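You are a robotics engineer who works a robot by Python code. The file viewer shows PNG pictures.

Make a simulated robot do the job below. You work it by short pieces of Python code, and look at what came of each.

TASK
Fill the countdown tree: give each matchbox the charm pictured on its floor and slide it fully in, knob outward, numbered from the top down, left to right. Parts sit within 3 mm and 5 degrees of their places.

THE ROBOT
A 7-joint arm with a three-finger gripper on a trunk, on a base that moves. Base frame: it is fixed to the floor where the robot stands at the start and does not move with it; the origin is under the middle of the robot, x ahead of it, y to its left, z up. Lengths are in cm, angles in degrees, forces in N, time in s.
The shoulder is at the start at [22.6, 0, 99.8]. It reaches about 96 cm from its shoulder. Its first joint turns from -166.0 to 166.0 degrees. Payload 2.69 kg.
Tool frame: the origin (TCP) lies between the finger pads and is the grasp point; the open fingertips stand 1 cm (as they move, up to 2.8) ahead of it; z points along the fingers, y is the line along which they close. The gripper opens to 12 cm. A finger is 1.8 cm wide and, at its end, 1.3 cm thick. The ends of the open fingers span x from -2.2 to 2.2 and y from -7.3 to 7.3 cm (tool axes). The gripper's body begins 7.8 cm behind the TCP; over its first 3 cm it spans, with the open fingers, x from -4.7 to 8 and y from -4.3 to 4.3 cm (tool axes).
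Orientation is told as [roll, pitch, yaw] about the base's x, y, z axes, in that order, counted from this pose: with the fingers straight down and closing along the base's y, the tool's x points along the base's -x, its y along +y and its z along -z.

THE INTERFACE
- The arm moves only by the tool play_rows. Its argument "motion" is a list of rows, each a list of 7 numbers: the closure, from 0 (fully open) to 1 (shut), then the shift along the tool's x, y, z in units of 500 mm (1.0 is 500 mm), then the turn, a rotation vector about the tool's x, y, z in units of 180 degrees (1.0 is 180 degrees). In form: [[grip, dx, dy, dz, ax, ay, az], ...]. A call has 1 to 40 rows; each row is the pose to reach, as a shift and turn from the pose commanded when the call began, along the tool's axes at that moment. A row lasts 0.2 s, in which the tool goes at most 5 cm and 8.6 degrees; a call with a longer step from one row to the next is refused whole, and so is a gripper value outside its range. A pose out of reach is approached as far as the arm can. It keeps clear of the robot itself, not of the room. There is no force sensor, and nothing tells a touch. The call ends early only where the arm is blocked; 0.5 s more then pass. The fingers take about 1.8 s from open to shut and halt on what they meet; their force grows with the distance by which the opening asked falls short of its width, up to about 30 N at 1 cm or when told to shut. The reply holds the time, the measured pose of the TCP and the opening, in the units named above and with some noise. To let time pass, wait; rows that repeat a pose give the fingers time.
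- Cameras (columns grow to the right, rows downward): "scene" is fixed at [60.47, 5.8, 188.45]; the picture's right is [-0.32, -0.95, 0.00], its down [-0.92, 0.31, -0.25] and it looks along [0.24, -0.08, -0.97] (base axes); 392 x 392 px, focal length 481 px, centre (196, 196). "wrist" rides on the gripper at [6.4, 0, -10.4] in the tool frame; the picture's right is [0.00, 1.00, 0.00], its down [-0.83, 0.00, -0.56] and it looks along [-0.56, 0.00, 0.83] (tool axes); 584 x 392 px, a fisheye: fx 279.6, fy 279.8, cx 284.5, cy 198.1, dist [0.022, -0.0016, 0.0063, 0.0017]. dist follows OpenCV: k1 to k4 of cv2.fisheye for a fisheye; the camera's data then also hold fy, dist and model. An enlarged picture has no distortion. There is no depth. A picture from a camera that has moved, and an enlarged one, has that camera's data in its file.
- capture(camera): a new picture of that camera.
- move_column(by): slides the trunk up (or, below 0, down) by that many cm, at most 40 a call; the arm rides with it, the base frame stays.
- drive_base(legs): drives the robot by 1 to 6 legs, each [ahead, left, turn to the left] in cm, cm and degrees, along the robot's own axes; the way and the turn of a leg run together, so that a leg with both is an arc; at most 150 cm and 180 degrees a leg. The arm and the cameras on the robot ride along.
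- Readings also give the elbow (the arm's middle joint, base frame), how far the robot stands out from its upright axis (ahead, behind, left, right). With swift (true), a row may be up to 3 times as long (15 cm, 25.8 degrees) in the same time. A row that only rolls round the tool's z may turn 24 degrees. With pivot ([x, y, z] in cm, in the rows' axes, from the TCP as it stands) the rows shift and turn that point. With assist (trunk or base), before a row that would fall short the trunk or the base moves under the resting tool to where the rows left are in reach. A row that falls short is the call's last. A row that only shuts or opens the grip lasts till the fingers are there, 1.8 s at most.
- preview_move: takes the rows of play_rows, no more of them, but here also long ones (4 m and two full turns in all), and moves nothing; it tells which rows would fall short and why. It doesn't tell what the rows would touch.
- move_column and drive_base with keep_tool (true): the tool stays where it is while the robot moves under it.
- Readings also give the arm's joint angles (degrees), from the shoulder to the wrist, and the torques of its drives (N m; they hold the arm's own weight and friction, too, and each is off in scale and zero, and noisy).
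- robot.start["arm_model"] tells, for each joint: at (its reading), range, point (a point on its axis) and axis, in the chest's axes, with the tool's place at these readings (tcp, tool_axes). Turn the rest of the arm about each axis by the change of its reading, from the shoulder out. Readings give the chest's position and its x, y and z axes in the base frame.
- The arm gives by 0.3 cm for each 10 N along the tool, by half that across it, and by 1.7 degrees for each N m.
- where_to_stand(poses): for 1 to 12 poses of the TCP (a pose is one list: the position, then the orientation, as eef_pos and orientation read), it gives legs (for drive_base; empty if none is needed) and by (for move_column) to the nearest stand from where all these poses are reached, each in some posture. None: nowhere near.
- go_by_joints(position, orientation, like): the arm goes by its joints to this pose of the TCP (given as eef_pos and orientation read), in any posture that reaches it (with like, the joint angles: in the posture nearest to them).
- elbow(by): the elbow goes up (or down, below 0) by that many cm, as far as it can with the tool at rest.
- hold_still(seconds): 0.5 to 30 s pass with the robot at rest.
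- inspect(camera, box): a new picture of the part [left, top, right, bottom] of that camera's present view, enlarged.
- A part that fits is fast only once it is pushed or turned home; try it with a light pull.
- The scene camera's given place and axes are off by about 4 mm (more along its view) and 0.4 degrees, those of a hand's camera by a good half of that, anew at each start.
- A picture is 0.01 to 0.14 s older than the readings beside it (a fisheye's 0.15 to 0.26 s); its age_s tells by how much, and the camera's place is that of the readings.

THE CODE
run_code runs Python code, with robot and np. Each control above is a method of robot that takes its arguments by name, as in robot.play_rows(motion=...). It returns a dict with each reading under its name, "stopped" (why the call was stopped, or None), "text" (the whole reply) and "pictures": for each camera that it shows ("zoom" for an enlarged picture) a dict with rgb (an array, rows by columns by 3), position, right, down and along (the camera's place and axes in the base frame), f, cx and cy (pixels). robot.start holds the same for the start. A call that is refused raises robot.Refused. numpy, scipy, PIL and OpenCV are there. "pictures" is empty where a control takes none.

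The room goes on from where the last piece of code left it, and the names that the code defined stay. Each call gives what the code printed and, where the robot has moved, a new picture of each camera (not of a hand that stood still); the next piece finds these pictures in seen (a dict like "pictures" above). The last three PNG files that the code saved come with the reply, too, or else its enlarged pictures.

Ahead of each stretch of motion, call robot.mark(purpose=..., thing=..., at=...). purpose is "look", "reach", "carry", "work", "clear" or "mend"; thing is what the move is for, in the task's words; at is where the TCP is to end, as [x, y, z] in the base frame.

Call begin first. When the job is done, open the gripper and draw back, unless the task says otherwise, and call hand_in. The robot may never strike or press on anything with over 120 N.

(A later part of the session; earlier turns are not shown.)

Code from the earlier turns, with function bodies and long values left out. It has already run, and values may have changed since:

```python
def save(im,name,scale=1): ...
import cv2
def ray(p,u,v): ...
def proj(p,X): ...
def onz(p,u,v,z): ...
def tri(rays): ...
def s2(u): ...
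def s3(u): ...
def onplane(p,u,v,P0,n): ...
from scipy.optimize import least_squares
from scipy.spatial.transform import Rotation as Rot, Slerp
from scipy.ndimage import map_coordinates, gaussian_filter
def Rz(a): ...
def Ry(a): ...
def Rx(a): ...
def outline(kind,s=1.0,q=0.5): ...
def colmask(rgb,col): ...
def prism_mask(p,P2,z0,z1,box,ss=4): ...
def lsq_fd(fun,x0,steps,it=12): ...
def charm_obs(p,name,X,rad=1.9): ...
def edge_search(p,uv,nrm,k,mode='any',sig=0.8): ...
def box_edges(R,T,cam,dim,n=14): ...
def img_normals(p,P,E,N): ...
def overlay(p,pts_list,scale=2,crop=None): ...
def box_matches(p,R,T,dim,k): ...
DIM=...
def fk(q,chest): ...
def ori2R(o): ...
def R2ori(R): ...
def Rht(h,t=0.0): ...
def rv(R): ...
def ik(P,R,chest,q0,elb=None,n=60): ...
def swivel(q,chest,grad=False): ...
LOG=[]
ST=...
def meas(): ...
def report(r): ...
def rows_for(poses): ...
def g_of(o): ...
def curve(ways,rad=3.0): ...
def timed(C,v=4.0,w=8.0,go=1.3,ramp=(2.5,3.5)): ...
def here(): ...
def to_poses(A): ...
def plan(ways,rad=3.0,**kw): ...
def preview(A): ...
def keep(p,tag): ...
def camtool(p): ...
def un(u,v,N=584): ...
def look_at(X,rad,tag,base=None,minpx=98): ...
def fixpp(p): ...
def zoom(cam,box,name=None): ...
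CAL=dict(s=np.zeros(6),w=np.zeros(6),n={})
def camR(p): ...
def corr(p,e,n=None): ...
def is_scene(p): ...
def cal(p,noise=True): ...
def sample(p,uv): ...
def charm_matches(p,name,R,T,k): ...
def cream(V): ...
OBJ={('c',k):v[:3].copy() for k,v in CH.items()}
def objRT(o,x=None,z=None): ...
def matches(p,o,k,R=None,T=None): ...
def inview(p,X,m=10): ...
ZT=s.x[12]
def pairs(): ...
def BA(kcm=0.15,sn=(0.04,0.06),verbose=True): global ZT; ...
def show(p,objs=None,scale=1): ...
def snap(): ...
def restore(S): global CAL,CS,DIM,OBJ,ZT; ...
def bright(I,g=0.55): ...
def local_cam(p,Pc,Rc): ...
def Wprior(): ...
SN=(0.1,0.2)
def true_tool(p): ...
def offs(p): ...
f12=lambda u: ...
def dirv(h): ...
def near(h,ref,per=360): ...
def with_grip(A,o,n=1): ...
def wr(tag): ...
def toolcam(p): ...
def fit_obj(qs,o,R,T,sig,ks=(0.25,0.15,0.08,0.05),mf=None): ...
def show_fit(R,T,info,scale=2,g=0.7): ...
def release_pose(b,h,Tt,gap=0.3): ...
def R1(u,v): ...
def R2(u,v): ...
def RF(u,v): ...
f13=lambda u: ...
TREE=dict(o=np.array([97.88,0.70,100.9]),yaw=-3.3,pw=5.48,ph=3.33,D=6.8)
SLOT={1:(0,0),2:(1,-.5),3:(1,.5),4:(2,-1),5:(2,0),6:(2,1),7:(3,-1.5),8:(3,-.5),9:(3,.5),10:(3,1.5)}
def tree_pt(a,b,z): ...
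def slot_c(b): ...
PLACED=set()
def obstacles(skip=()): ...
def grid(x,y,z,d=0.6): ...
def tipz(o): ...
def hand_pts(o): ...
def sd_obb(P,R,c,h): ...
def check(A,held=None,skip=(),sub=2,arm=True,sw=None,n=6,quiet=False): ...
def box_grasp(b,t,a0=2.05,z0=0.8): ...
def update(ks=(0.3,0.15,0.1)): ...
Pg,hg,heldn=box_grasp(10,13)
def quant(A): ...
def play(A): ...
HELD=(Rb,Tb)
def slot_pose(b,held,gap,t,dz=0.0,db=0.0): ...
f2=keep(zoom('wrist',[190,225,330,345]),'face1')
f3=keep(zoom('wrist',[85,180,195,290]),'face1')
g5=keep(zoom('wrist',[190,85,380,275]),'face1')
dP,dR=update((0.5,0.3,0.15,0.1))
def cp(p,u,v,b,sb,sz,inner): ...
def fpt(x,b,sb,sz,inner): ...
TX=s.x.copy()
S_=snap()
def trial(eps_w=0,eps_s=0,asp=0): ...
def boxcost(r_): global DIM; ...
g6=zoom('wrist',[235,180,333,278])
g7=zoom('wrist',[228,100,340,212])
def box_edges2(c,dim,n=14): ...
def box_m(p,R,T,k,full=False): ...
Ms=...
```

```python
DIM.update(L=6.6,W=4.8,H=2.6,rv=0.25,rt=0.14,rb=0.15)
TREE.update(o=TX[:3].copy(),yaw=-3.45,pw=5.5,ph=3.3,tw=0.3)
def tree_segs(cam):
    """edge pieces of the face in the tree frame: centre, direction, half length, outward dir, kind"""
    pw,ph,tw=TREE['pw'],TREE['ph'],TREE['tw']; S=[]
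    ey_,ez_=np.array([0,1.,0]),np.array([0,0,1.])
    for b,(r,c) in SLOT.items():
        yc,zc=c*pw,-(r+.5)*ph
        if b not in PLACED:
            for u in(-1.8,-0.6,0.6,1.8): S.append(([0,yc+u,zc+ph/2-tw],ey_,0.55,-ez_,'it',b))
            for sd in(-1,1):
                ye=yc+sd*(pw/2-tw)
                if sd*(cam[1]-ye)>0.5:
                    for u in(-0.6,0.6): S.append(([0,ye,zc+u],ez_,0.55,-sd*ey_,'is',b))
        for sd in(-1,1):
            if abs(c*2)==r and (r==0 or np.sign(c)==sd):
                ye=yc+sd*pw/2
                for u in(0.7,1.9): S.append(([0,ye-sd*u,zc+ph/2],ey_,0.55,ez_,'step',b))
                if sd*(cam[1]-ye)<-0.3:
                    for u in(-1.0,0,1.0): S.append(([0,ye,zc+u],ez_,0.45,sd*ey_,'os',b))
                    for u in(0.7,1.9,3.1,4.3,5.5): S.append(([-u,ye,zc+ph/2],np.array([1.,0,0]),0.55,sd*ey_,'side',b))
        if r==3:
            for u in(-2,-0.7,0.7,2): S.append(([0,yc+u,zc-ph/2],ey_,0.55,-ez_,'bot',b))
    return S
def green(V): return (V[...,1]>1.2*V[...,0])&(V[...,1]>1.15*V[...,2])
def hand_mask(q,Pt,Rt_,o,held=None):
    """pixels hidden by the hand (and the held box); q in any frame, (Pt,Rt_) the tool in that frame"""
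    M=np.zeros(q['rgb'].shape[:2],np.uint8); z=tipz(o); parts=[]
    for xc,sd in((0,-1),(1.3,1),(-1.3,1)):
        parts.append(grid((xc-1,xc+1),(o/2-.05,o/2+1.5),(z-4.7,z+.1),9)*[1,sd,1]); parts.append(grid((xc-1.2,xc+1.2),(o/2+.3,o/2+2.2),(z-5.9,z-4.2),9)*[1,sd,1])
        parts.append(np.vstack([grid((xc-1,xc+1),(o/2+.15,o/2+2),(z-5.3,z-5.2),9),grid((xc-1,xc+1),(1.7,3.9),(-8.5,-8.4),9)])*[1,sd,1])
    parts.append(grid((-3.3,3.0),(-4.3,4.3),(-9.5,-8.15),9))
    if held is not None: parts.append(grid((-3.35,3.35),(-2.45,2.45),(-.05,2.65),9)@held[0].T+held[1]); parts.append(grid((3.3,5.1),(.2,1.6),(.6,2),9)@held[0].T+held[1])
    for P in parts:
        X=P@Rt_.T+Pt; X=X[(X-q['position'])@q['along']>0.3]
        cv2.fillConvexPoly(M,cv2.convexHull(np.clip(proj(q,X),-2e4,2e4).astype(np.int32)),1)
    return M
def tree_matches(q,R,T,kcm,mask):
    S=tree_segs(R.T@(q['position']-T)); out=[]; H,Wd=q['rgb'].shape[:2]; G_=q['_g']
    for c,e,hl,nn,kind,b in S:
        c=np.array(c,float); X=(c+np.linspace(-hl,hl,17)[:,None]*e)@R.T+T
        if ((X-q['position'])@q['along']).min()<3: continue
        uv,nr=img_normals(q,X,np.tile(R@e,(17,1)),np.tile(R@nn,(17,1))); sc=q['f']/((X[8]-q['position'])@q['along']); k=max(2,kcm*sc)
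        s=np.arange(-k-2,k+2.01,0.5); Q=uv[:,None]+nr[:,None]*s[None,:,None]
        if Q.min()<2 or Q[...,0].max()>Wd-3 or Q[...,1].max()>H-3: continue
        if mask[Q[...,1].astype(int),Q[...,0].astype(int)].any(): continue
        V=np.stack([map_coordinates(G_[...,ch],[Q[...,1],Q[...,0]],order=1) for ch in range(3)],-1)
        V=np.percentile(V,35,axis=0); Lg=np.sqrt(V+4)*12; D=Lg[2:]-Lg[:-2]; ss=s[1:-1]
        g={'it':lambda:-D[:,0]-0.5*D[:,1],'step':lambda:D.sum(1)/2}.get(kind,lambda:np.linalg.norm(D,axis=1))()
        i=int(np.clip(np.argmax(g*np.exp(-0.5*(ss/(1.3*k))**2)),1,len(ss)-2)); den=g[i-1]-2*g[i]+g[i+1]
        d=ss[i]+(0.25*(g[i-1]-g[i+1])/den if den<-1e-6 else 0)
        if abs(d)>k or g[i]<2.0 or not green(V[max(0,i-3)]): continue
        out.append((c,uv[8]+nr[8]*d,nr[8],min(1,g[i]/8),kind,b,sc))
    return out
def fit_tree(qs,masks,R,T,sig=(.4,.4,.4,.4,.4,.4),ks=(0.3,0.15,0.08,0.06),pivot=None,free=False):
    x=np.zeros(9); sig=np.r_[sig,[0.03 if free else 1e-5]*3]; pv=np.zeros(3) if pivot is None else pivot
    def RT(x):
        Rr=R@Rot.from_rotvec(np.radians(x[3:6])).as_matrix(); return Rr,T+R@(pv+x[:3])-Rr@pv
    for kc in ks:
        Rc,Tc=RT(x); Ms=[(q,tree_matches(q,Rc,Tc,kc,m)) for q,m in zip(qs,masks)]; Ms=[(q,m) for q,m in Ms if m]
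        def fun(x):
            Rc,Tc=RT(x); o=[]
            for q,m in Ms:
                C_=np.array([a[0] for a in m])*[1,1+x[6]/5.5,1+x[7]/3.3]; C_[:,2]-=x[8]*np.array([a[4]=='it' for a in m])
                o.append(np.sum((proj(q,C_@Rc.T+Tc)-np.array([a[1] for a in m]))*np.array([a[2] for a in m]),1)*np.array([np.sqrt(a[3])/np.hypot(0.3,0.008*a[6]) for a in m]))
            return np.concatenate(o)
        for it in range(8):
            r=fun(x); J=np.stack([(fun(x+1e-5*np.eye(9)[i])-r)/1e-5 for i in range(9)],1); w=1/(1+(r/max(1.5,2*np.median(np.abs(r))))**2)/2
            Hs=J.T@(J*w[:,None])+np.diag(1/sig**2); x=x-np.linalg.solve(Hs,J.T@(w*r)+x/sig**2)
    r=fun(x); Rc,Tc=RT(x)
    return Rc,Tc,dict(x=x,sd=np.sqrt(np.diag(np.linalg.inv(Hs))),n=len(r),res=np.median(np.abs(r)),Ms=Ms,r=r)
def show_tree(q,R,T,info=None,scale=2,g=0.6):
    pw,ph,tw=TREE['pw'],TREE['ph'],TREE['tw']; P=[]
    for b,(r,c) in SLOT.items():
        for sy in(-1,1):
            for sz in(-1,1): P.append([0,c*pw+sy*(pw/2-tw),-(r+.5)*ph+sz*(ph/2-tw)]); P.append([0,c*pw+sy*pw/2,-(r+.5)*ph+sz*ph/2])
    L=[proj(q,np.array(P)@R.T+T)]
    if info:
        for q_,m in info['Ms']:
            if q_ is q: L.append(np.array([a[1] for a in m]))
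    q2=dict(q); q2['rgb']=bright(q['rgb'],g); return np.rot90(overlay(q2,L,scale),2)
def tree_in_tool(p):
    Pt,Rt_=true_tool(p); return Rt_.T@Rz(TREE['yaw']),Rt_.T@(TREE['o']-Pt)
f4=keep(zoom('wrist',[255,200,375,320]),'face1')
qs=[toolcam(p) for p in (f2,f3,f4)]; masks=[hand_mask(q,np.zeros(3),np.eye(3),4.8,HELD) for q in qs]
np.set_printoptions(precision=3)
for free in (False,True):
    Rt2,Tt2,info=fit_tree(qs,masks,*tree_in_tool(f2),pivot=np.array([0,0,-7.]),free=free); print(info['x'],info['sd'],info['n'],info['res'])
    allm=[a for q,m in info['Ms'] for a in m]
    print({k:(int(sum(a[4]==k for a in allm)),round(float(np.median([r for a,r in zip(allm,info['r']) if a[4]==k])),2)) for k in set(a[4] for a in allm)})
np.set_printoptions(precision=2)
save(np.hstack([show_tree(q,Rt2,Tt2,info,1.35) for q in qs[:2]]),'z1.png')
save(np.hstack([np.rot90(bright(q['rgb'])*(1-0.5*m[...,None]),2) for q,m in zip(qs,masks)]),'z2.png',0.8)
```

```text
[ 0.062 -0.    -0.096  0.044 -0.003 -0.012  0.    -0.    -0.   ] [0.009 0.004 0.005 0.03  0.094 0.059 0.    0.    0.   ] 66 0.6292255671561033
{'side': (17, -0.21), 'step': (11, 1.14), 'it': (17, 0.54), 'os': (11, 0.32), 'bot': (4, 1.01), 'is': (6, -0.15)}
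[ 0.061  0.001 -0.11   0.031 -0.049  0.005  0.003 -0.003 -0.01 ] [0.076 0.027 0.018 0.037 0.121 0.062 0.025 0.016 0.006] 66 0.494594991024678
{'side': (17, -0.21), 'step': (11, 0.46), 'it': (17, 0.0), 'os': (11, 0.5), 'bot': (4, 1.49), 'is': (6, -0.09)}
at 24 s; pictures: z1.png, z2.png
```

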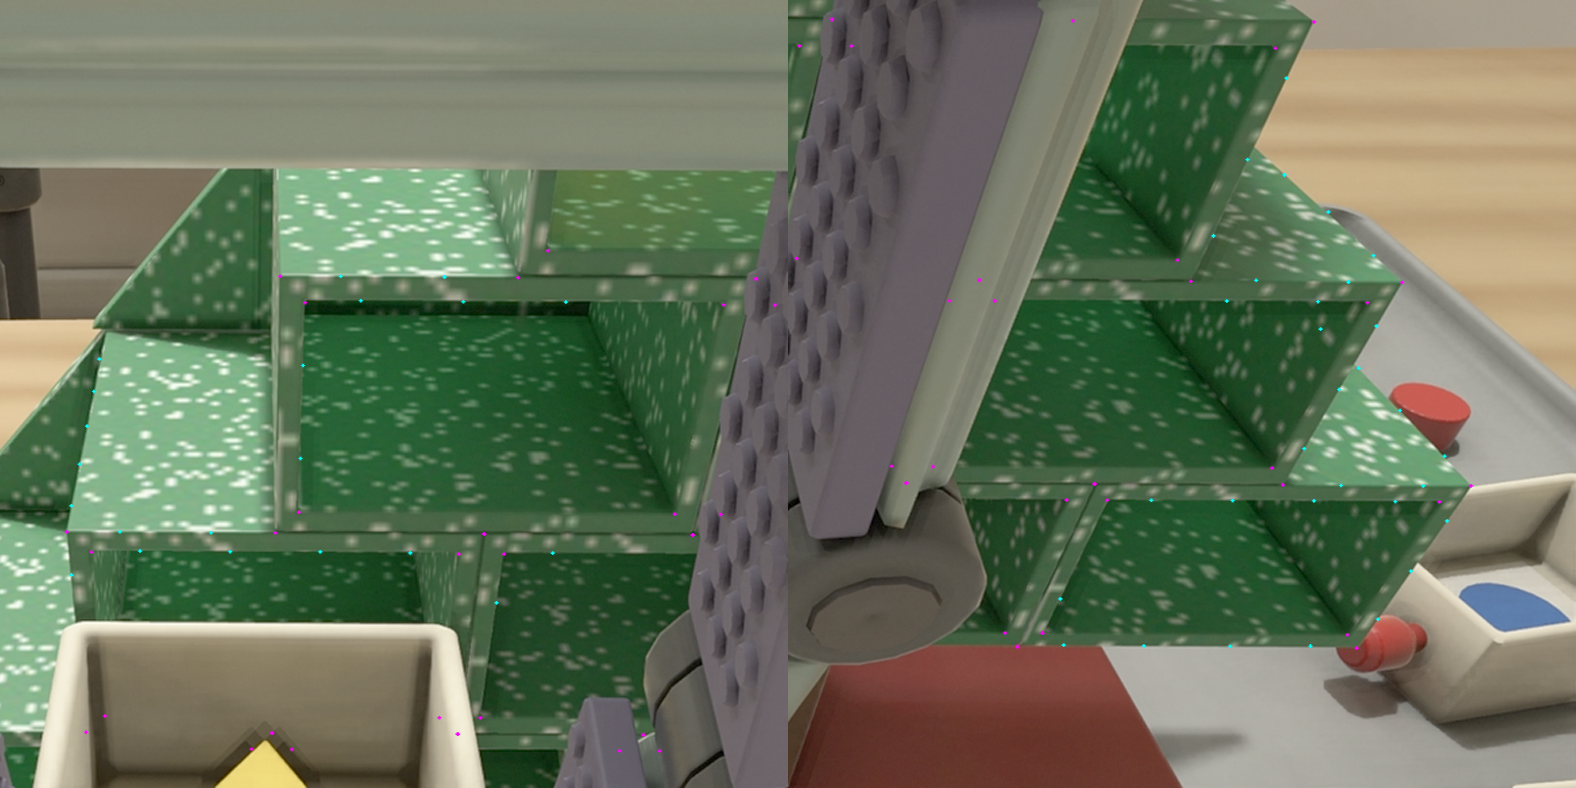

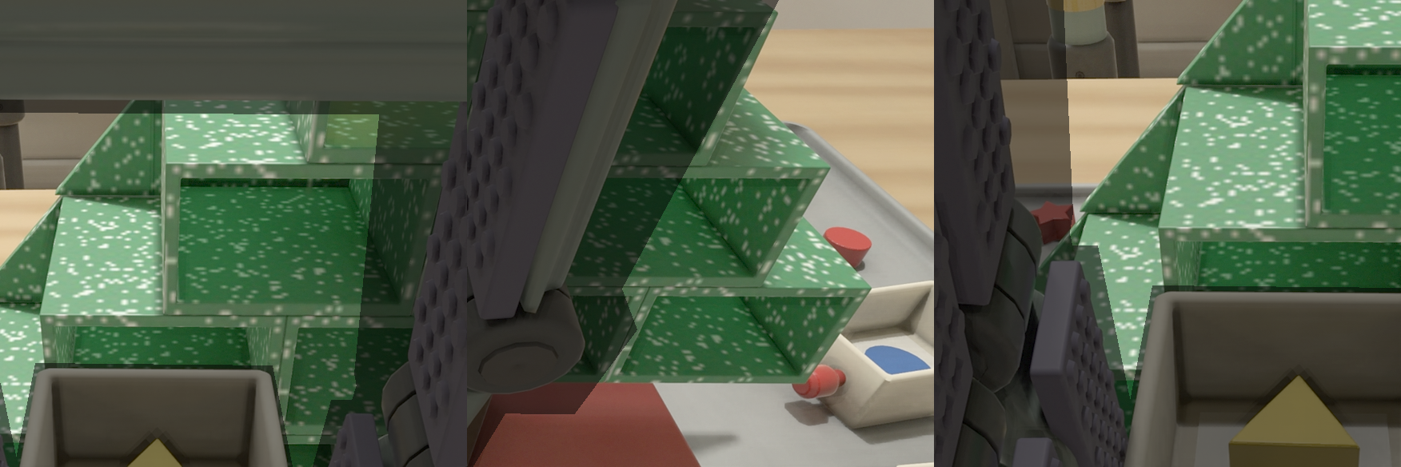

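```python
def adopt_tree(p,Rt2,Tt2):
    Pt,Rt_=true_tool(p); pv=np.array([0,0,-7.]); X=Pt+Rt_@(Tt2+Rt2@pv); Rw=Rt_@Rt2
    TREE['yaw']=float(np.degrees(np.arctan2(Rw[1,0],Rw[0,0]))); TREE['o']=X-pv
adopt_tree(f2,Rt2,Tt2); print(TREE)
def held_fit(ps,held,sig=(.2,.2,.2,.5,.4,.6)):
    Rb,Tb,info=fit_obj([toolcam(p) for p in ps],('b',0),*held,sig,ks=(0.2,0.1,0.05,0.04)); return (Rb,Tb),info
HELD,info=held_fit((g5,g6,g7),heldn); print(info['x'],info['sd'],info['n'],info['res'])
def to_poses(A):
    c=rv(ST['C']); n=len(A); f=np.ones(n) if ST.get('keepC') else np.clip(1-(np.arange(n)+1)/max(n*0.8,1),0,1)
    return [(a[:3],Rht(a[3],a[4])@Rot.from_rotvec(c*k).as_matrix(),g_of(a[5])) for a,k in zip(A,f)]
def sync():
    R=ST['R']; h=np.degrees(np.arctan2(R[1,0],R[0,0])); ST['h']=near(h,ST['h']); ST['t']=float(np.degrees(np.arcsin(-R[2,0]))); ST['C']=Rht(ST['h'],ST['t']).T@R
def play_poses(ps):
    r=robot.play_rows(motion=rows_for(ps)); ST['P'],ST['R'],ST['g']=ps[-1][0].copy(),ps[-1][1],ps[-1][2]; sync(); report(r); return r
def play(A):
    A=quant(np.asarray(A,float)); assert len(A)<=40; ST['h']=ST['h']; ps=to_poses(A); ST['h']=A[-1][3]; return play_poses(ps)
ST['tref']=13
Ps,hs=slot_pose(10,HELD,0.8,13); Pv,_=slot_pose(10,HELD,1.7,13,0.5,-1.5); o=here()[5]
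A=plan([[*(Pv-dP),hs-dR[2],13,o],[*(Ps-dP),hs-dR[2],13,o]],rad=2,v=3.0,ramp=(2,4)); print(len(A),Ps); check(A,HELD,skip=('floor',))
robot.mark(purpose='carry',thing='matchbox 10 to its slot',at=[float(v) for v in Ps-dP])
play(A)
def slot_views(tag):
    wr(tag); V=[zoom('wrist',b) for b in ([190,85,380,275],[228,205,340,317],[228,100,340,212],[340,170,500,330],[70,170,230,330])]
    return [keep(dict(v,skip=True),tag) for v in V]
V=slot_views('pre10'); save(np.rot90(bright(V[1]['rgb'],0.6),2),'z1.png',2)
```

```text
{'o': array([ 97.97,   0.75, 100.8 ]), 'yaw': -3.4446860694226147, 'pw': 5.5, 'ph': 3.3, 'D': 6.8, 'tw': 0.3}
[-0.01  0.03  0.03 -0.04  0.18 -0.33] [0.01 0.01 0.01 0.15 0.11 0.07] 121 0.28216957756775757
8 [105.23   8.53  91.41]
clear: box-row4 0.81@8, box-row3 0.88@8, body-wall 1.94@5, box-row2 2.01@1, arm-wall 2.94@5, box-row1 3.90@0 | arm [('wall', (2.94, 5.0)), ('star', (6.7, 3.0))]
   q min [-33. 106. 104.  45.  62. 103. -21.] max [-22. 109. 106.  48.  66. 105.  -9.] ikerr 0.00 sw 69
t=26.0 pos [105.25   8.71  91.34] ori [-0.1, -13.2, 176.8] open 4.79 | dP [ 0.21 -0.29 -0.03] dR [ 0.11  0.19 -0.05] | q [-33. 106. 106.  47.  66. 103.  -8.] elb [74.71, 12.24, 113.01] chest [33.7, -4.0, 103.52]
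at 26 s; pictures: scene, wrist, z1.png
```

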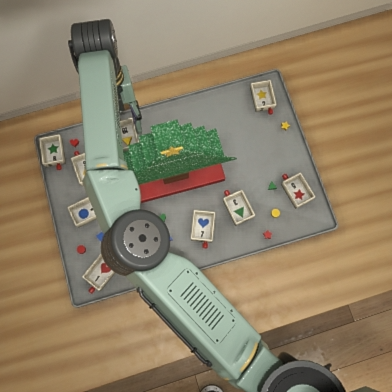

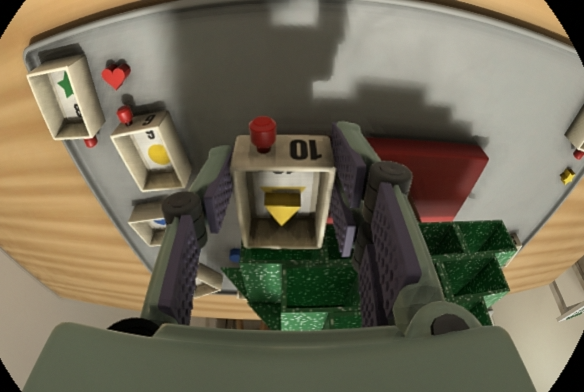

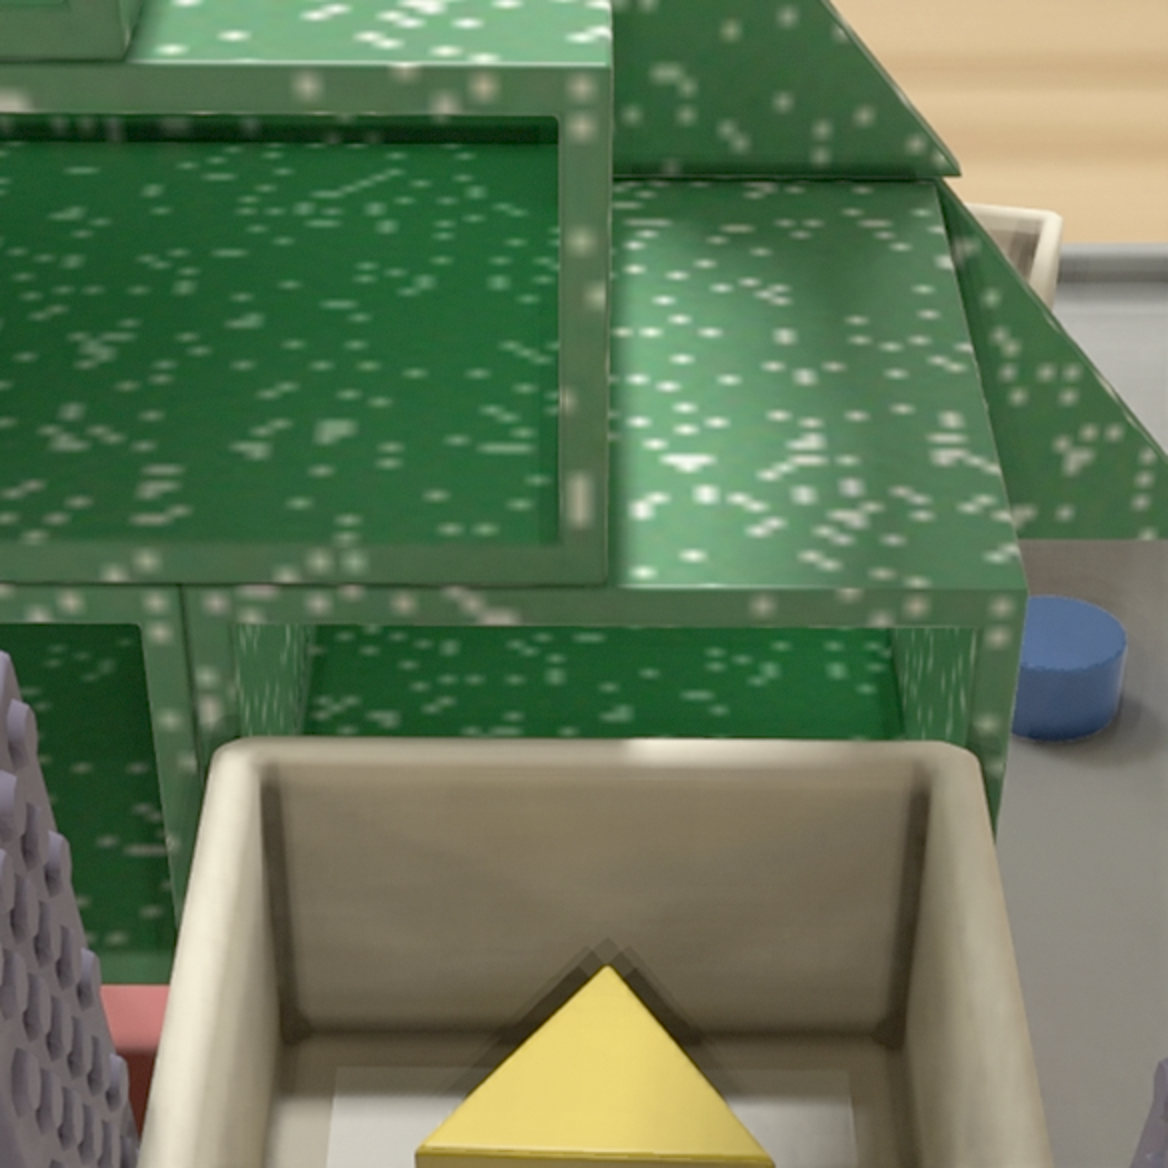

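```python
def slot_local(b): r,c=SLOT[b]; return np.array([0,c*TREE['pw'],-(r+.5)*TREE['ph']])
def measure_slot(b,V,held,fitbox=True,o=4.8,init=None):
    if fitbox: held,bi=held_fit(V[:3],held)
    qs=[toolcam(p) for p in V[1:2]+V[3:]]; masks=[hand_mask(q,np.zeros(3),np.eye(3),o,held) for q in qs]
    Rt_,Tt_,ti=fit_tree(qs,masks,*(init or tree_in_tool(V[0])),pivot=slot_local(b))
    Rb,Tb=held; back=Tb+Rb@[-3.3,0,1.3]; e=Rt_.T@(back-Tt_)-slot_local(b); er=np.degrees(rv(Rt_.T@Rb))
    np.set_printoptions(precision=3)
    print('box back in slot frame (out,right,up)',e,'turn',er,'| tree x',ti['x'][:6],'sd',ti['sd'][:6],ti['n'],'%.2f'%ti['res'],*(('| box',bi['x'],bi['n'],'%.2f'%bi['res']) if fitbox else ()))
    np.set_printoptions(precision=2)
    return dict(b=b,held=held,Rt=Rt_,Tt=Tt_,e=e,er=er,qs=qs,ti=ti,bi=bi if fitbox else None,cP=ST['P'].copy(),cR=ST['R'].copy())
M=measure_slot(10,V,HELD)
save(np.hstack([show_tree(q,M['Rt'],M['Tt'],M['ti'],1.35) for q in M['qs'][:2]]),'z1.png')
save(np.rot90(show_fit(*M['held'],M['bi'],0.9),2),'z2.png')
sz=zoom('scene',[95,108,160,173]); save(sz['rgb'],'z3.png',2)
```

```text
box back in slot frame (out,right,up) [ 1.098 -0.054 -0.031] turn [-0.027  0.129  0.009] | tree x [-0.146  0.243  0.004 -0.012  0.041 -0.114] sd [0.021 0.007 0.011 0.049 0.141 0.085] 35 0.63 | box [ 0.001 -0.002 -0.001  0.027 -0.026  0.037] 116 0.29
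at 26 s; pictures: z1.png, z2.png, z3.png
```

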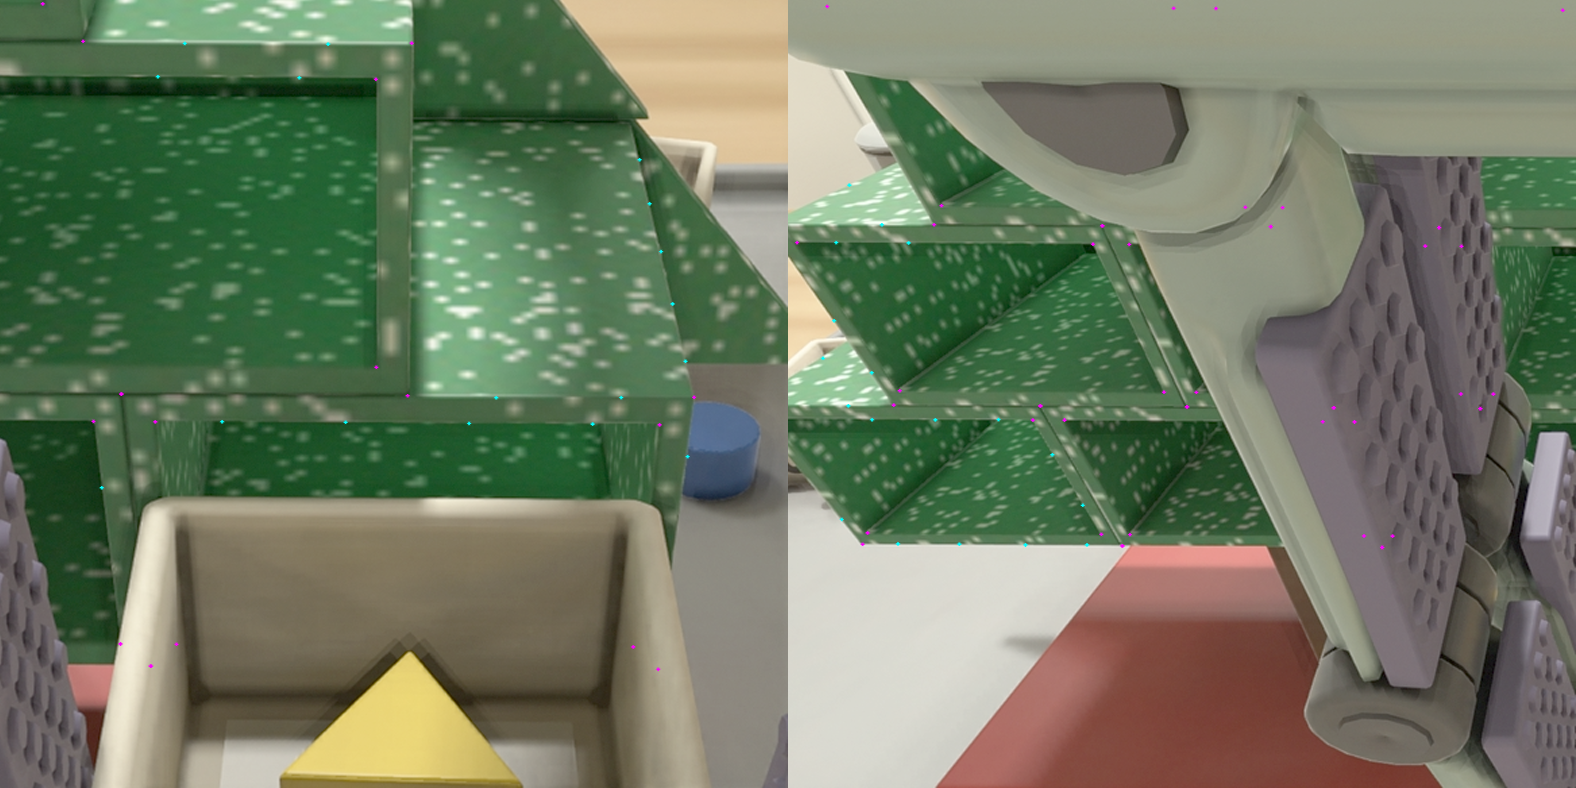

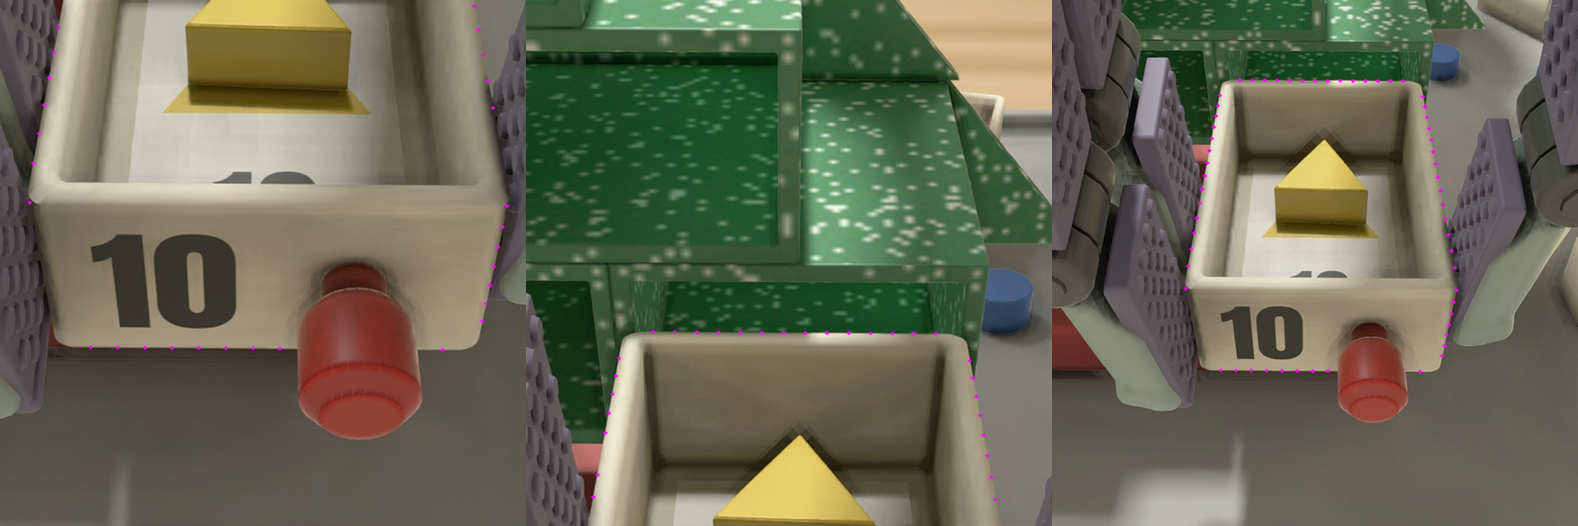

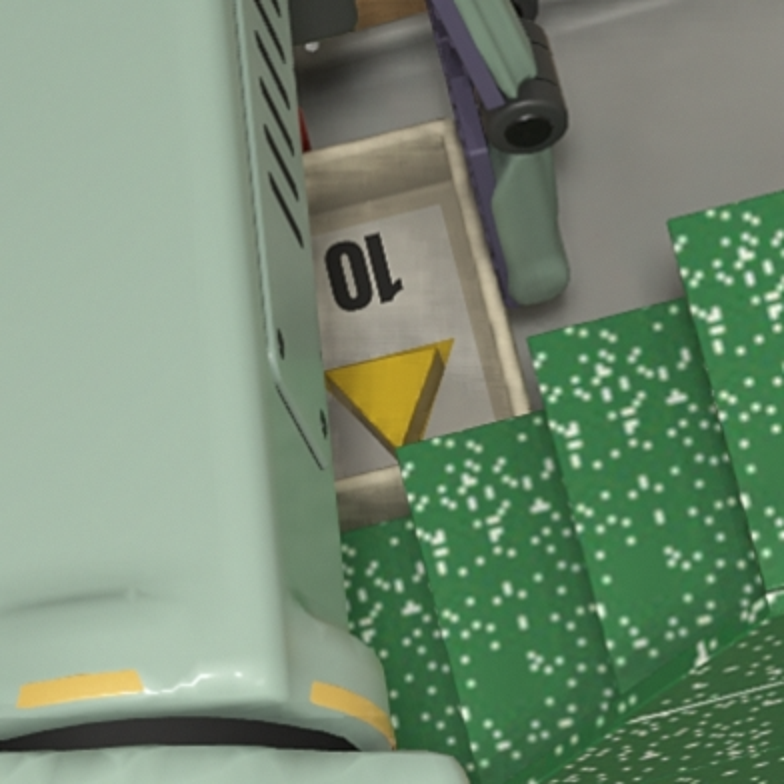

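```python
q=cal(sz); n_=dirv(TREE['yaw'])
a_=onz(q,s2(370),s2(525),90.9); b_=onz(q,s2(370),s2(476),90.9-0.38); print('scene gap',(b_-a_)@n_-0.0)
def servo_pose(M,gap,db=0.0,dz=0.0,rot=1.0):
    """commanded pose that puts the box's back end at (gap,db,dz) in the slot frame, aligned with it"""
    Rb,Tb=M['held']; Rt_,Tt_=M['Rt'],M['Tt']; back=Tb+Rb@[-3.3,0,1.3]
    dRt=Rot.from_rotvec(rv(Rt_@Rb.T)*rot).as_matrix()
    tgt=Tt_+Rt_@(slot_local(M['b'])+[gap,db,dz]); d=tgt-dRt@back
    return M['cP']+M['cR']@d, M['cR']@dRt
def line(P1,R1,n,g=None,ease=True,P0=None,R0_=None):
    P0=ST['P'] if P0 is None else P0; R0_=ST['R'] if R0_ is None else R0_; g=ST['g'] if g is None else g; w=rv(R0_.T@R1); out=[]
    for s in np.arange(1,n+1)/n:
        s=(3*s*s-2*s**3)*0.6+0.4*s if ease else s
        out.append((P0+(P1-P0)*s,R0_@Rot.from_rotvec(w*s).as_matrix(),g))
    return out
P1,R1_=servo_pose(M,0.12); print(P1-ST['P'])
robot.mark(purpose='carry',thing='matchbox 10 into its slot',at=[float(v) for v in P1])
play_poses(line(P1,R1_,3))
V=slot_views('mouth10'); M=measure_slot(10,V,M['held'],init=(R1_.T@M['cR']@M['Rt'],R1_.T@(M['cP']+M['cR']@M['Tt']-P1)))
save(np.rot90(bright(V[1]['rgb'],0.6),2),'z1.png',2)
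```

```text
scene gap 1.0510576326871646
[-0.98  0.11  0.04]
t=26.9 pos [104.2    8.75  91.45] ori [0.0, -13.0, 176.7] open 4.79 | dP [ 0.14 -0.36  0.04] dR [-0.02  0.13 -0.12] | q [-36. 107. 105.  52.  65. 102. -10.] elb [73.51, 13.84, 113.41] chest [33.7, -4.0, 103.52] 
box back in slot frame (out,right,up) [ 0.156  0.052 -0.091] turn [ 0.132 -0.394 -0.129] | tree x [-0.037 -0.052  0.09  -0.091  0.352  0.13 ] sd [0.019 0.007 0.011 0.057 0.149 0.091] 32 0.48 | box [-0.001  0.002  0.001  0.041 -0.043  0.001] 115 0.29
at 27 s; pictures: scene, wrist, z1.png
```

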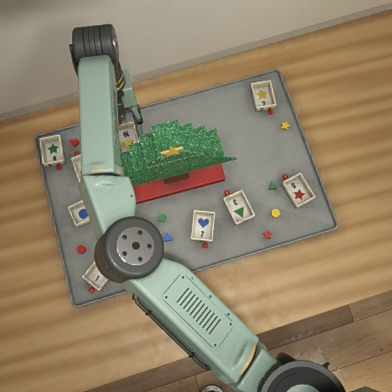

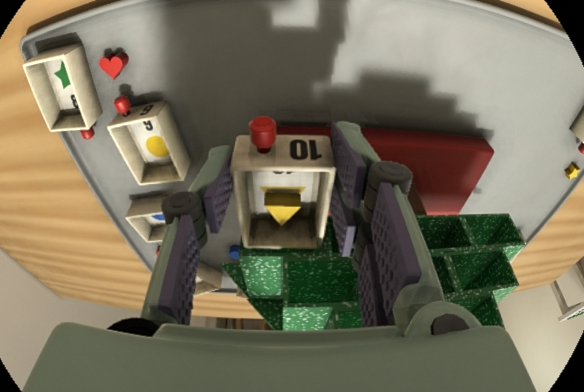

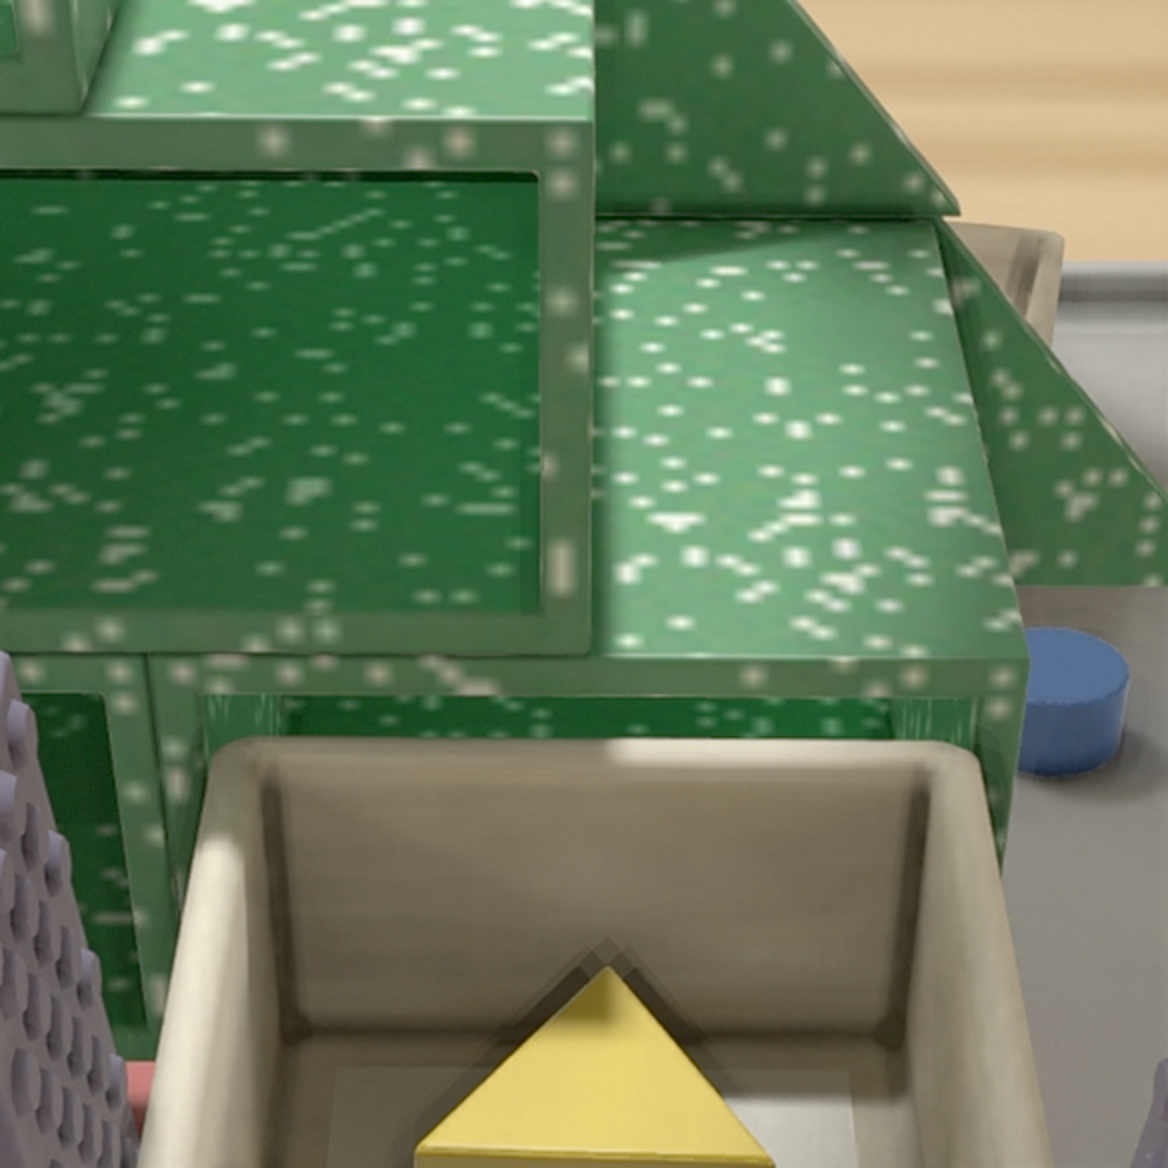

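```python
def pred_tree(M): return ST['R'].T@M['cR']@M['Rt'],ST['R'].T@(M['cP']+M['cR']@M['Tt']-ST['P'])
TREF=zoom('scene',[175,125,245,195])
def tree_shift():
    p=zoom('scene',[175,125,245,195]); a=cv2.cvtColor(TREF['rgb'],cv2.COLOR_RGB2GRAY).astype(np.float32); b=cv2.cvtColor(p['rgb'],cv2.COLOR_RGB2GRAY).astype(np.float32); out=[]
    for (x0,y0,x1,y1) in [(190,70,270,170),(260,165,350,215),(235,260,300,330),(60,60,160,160)]:
        Tm=a[y0:y1,x0:x1]; r=cv2.matchTemplate(b[y0-20:y1+20,x0-20:x1+20],Tm,cv2.TM_CCOEFF_NORMED); _,mx,_,(i,j)=cv2.minMaxLoc(r)
        if 0<i<40 and 0<j<40:
            di=0.5*(r[j,i-1]-r[j,i+1])/(r[j,i-1]-2*r[j,i]+r[j,i+1]); dj=0.5*(r[j-1,i]-r[j+1,i])/(r[j-1,i]-2*r[j,i]+r[j+1,i])
            out.append((round(float((i+di-20)*0.039),3),round(float((j+dj-20)*0.039),3),round(mx,2)))
    print('tree shift cm (right,down,score)',out)
Pa,Ra=servo_pose(M,0.08,rot=0.7); Pb,Rb_=servo_pose(M,-0.45,rot=0.7)
robot.mark(purpose='work',thing='slide matchbox 10 into its slot',at=[float(v) for v in Pb])
play_poses(line(Pa,Ra,1)+line(Pb,Rb_,3,P0=Pa,R0_=Ra,ease=False))
print(ST['last']['joint torques'],LOG[-2]['joint torques'])
V=slot_views('in10'); M=measure_slot(10,V,M['held'],init=pred_tree(M)); tree_shift()
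save(np.rot90(bright(V[1]['rgb'],0.6),2),'z1.png',2)
```

```text
t=27.9 pos [103.66   8.7   91.52] ori [-0.2, -13.1, 176.8] open 4.79 | dP [ 0.19 -0.41  0.04] dR [ 0.26 -0.06 -0.16] | q [-38. 108. 105.  54.  65. 102. -12.] elb [73.39, 13.83, 113.76] chest [33.7, -4.0, 103.52] 
[-0.12, 22.74, -6.89, -2.91, -0.29, 0.4, 0.0] [-0.81, 22.74, -5.75, -3.49, -0.19, 0.99, 0.02]
box back in slot frame (out,right,up) [-0.593  0.013  0.072] turn [ 0.05  -0.131 -0.044] | tree x [ 0.144 -0.014 -0.067 -0.058  0.108 -0.002] sd [0.032 0.012 0.015 0.081 0.162 0.15 ] 25 0.67 | box [-0.001 -0.002  0.001 -0.047  0.095 -0.007] 88 0.23
tree shift cm (right,down,score) [(-0.0, 0.0, 1.0), (-0.0, 0.0, 1.0), (0.0, 0.0, 1.0), (-0.0, 0.0, 1.0)]
at 28 s; pictures: scene, wrist, z1.png
```

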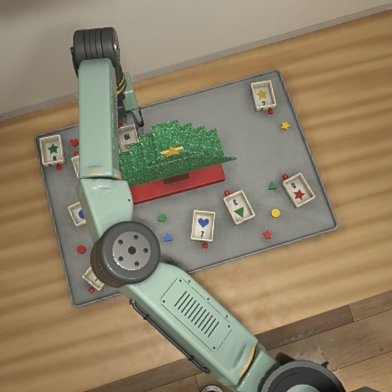

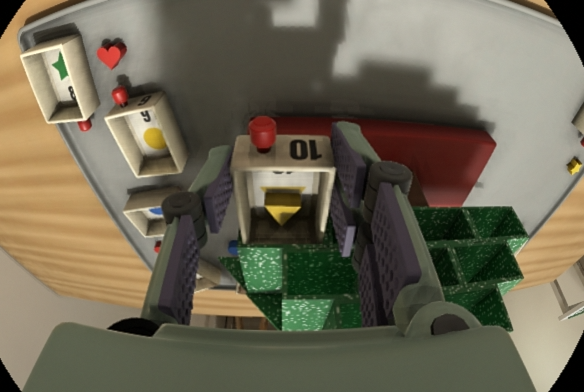

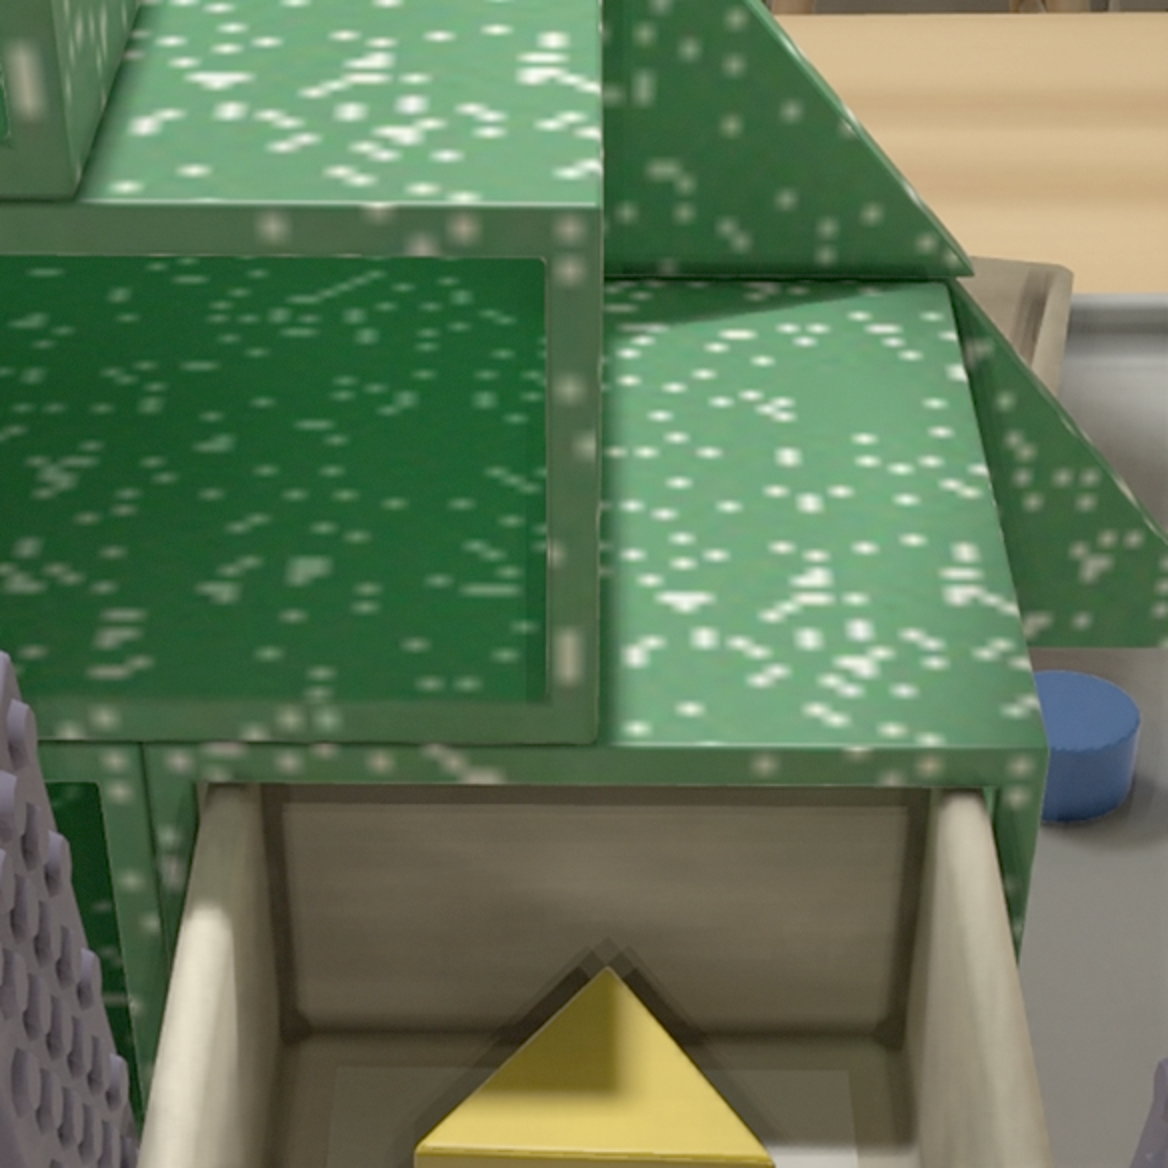

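```python
Pb,Rb_=servo_pose(M,-2.8,dz=0.01,rot=0.5)
robot.mark(purpose='work',thing='slide matchbox 10 into its slot',at=[float(v) for v in Pb])
play_poses(line(Pb,Rb_,5))
print(ST['last']['joint torques'])
V=slot_views('deep10'); M=measure_slot(10,V,M['held'],init=pred_tree(M)); tree_shift()
save(np.rot90(bright(V[0]['rgb'],0.6),2),'z1.png',2)
```

```text
t=29.2 pos [101.34   8.9   91.48] ori [-0.1, -13.1, 176.9] open 4.79 | dP [ 0.07 -0.33  0.05] dR [ 0.18 -0.12 -0.06] | q [-42. 110. 105.  63.  63.  99. -14.] elb [71.31, 16.11, 114.73] chest [33.71, -4.1, 103.72] 
[-1.57, 21.24, -6.42, -3.78, 0.06, 0.71, 0.05]
box back in slot frame (out,right,up) [-2.715  0.078 -0.021] turn [ 0.427 -0.152 -0.521] | tree x [-0.092 -0.044  0.018 -0.144  0.171  0.289] sd [0.028 0.009 0.012 0.084 0.162 0.144] 24 0.56 | box [-0.01   0.015 -0.009  0.258  0.086 -0.21 ] 63 0.37
tree shift cm (right,down,score) [(-0.0, 0.001, 1.0), (-0.0, 0.0, 1.0), (0.0, 0.001, 1.0), (-0.0, 0.001, 1.0)]
at 29 s; pictures: scene, wrist, z1.png
```

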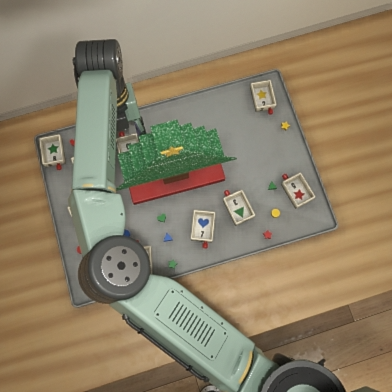

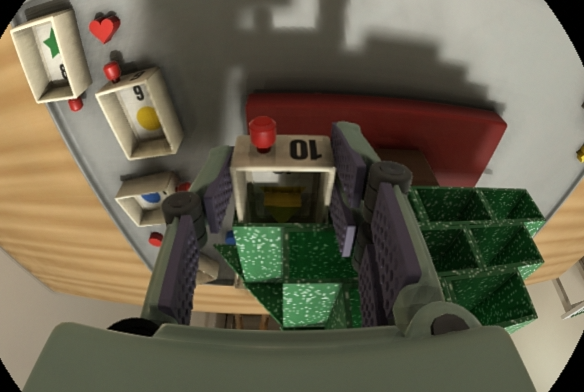

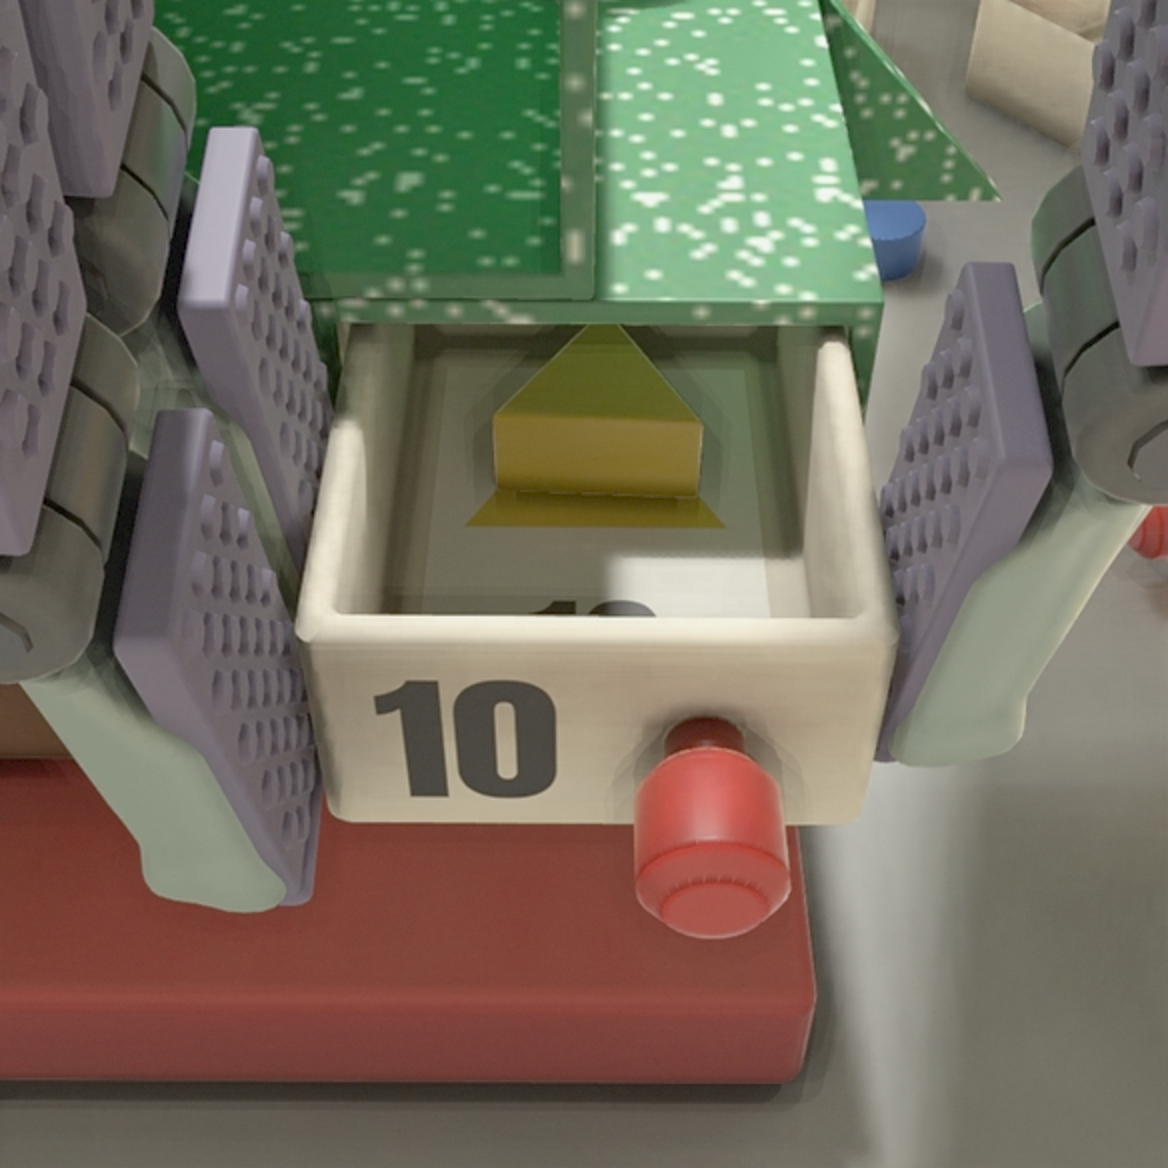

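```python
q=toolcam(V[0]); Rb,Tb=HELD
o_,d_=ray(q,*un(705,748)); o_=Rb.T@(o_-Tb); d_=Rb.T@d_; nb=o_+d_*(3.3-o_[0])/d_[0]; print('neck base',nb)
o_,d_=ray(q,*un(714,902)); o_=Rb.T@(o_-Tb); d_=Rb.T@d_; print('end',[o_+d_*(z-o_[2])/d_[2] for z in (1.3,nb[2])])
KN=np.array([5.05,0.9,1.3])   # knob end in the box frame
def tool_in_slot(M):
    """true tool pose in the slot's frame at the time of M"""
    R=M['Rt'].T; return -R@M['Tt']-slot_local(M['b']),R
def cmd_from_slot(M,Ps,Rs):
    Pn=M['Tt']+M['Rt']@(slot_local(M['b'])+Ps); return M['cP']+M['cR']@Pn, M['cR']@M['Rt']@Rs
def thumb_pose(front,t,o,db=0.0,dz=0.0):
    """tool pose in the slot frame with the thumb's side on the knob of a box whose front stands out by 'front'"""
    R=Rht(0,t); corner=np.array([front+KN[0]-3.3-0.4*np.tan(np.radians(t)),KN[1]+db,KN[2]-1.35-0.75+dz])
    return corner-R@[-0.9,-(o/2+0.65),tipz(o)]
def slot_rows(M,A):
    out=[]
    for a in A:
        P,R=cmd_from_slot(M,a[:3],Rht(a[3],a[4])); out.append((P,R,g_of(a[5])))
    return out
def slot_to_world(b,A):
    A=np.array(A,float).copy(); A[:,:3]=A[:,:3]@Rz(TREE['yaw']).T+slot_c(b)-ST['dP']; A[:,3]+=TREE['yaw']; return A
def push_path(M,t,o=5.8,end=0.0):
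    Ps,Rs=tool_in_slot(M); front=M['e'][0]+6.6; t0=np.degrees(np.arcsin(-Rs[2,0])); h0=np.degrees(np.arctan2(Rs[1,0],Rs[0,0]))
    K1=thumb_pose(front+0.75,t,o); K2=thumb_pose(end,t,o)
    A1=timed(curve([[*Ps,h0,t0,o],[K1[0],Ps[1],K1[2],0,t,o],[*K1,0,t,o],[K1[0]-0.6,*K1[1:],0,t,o]],rad=[0.7,0.5]),v=1.5,ramp=(1.5,1))
    A2=timed(curve([[*A1[-1]],[*K2,0,t,o]]),v=1.0,ramp=(0.3,3))
    return np.vstack([[*Ps,h0,t0,o],A1,A2])
A=push_path(M,13,end=0.5); print(A[:,:3].T)
check(slot_to_world(10,A),skip=('floor',));
```

```text
neck base [3.3  0.91 1.22]
end [array([4.8, 0.9, 1.3]), array([4.75, 0.91, 1.22])]
[[ 3.26  3.64  4.76  6.07  7.38  7.78  7.7   7.18  6.46  5.6   4.76  4.14  3.77  3.64]
 [ 0.01  0.01  0.01  0.01 -0.03 -1.18 -2.47 -2.65 -2.65 -2.65 -2.65 -2.65 -2.65 -2.65]
 [ 2.19  2.15  2.01  1.84  1.68  1.63  1.63  1.63  1.63  1.63  1.63  1.63  1.63  1.63]]
clear: finger-row4 0.23@0, finger-row3 0.62@0, body-row1 0.82@14, link-row3 0.95@0, link-row2 1.13@0, finger-row2 1.37@0 | arm [('wall', (2.8, 6.0)), ('star', (6.64, 7.0))]
   q min [-42. 106. 105.  44.  62.  99. -17.] max [-30. 110. 108.  63.  65. 102.  -7.] ikerr 0.00 sw 68
at 29 s; pictures: none, as the robot has not moved
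```

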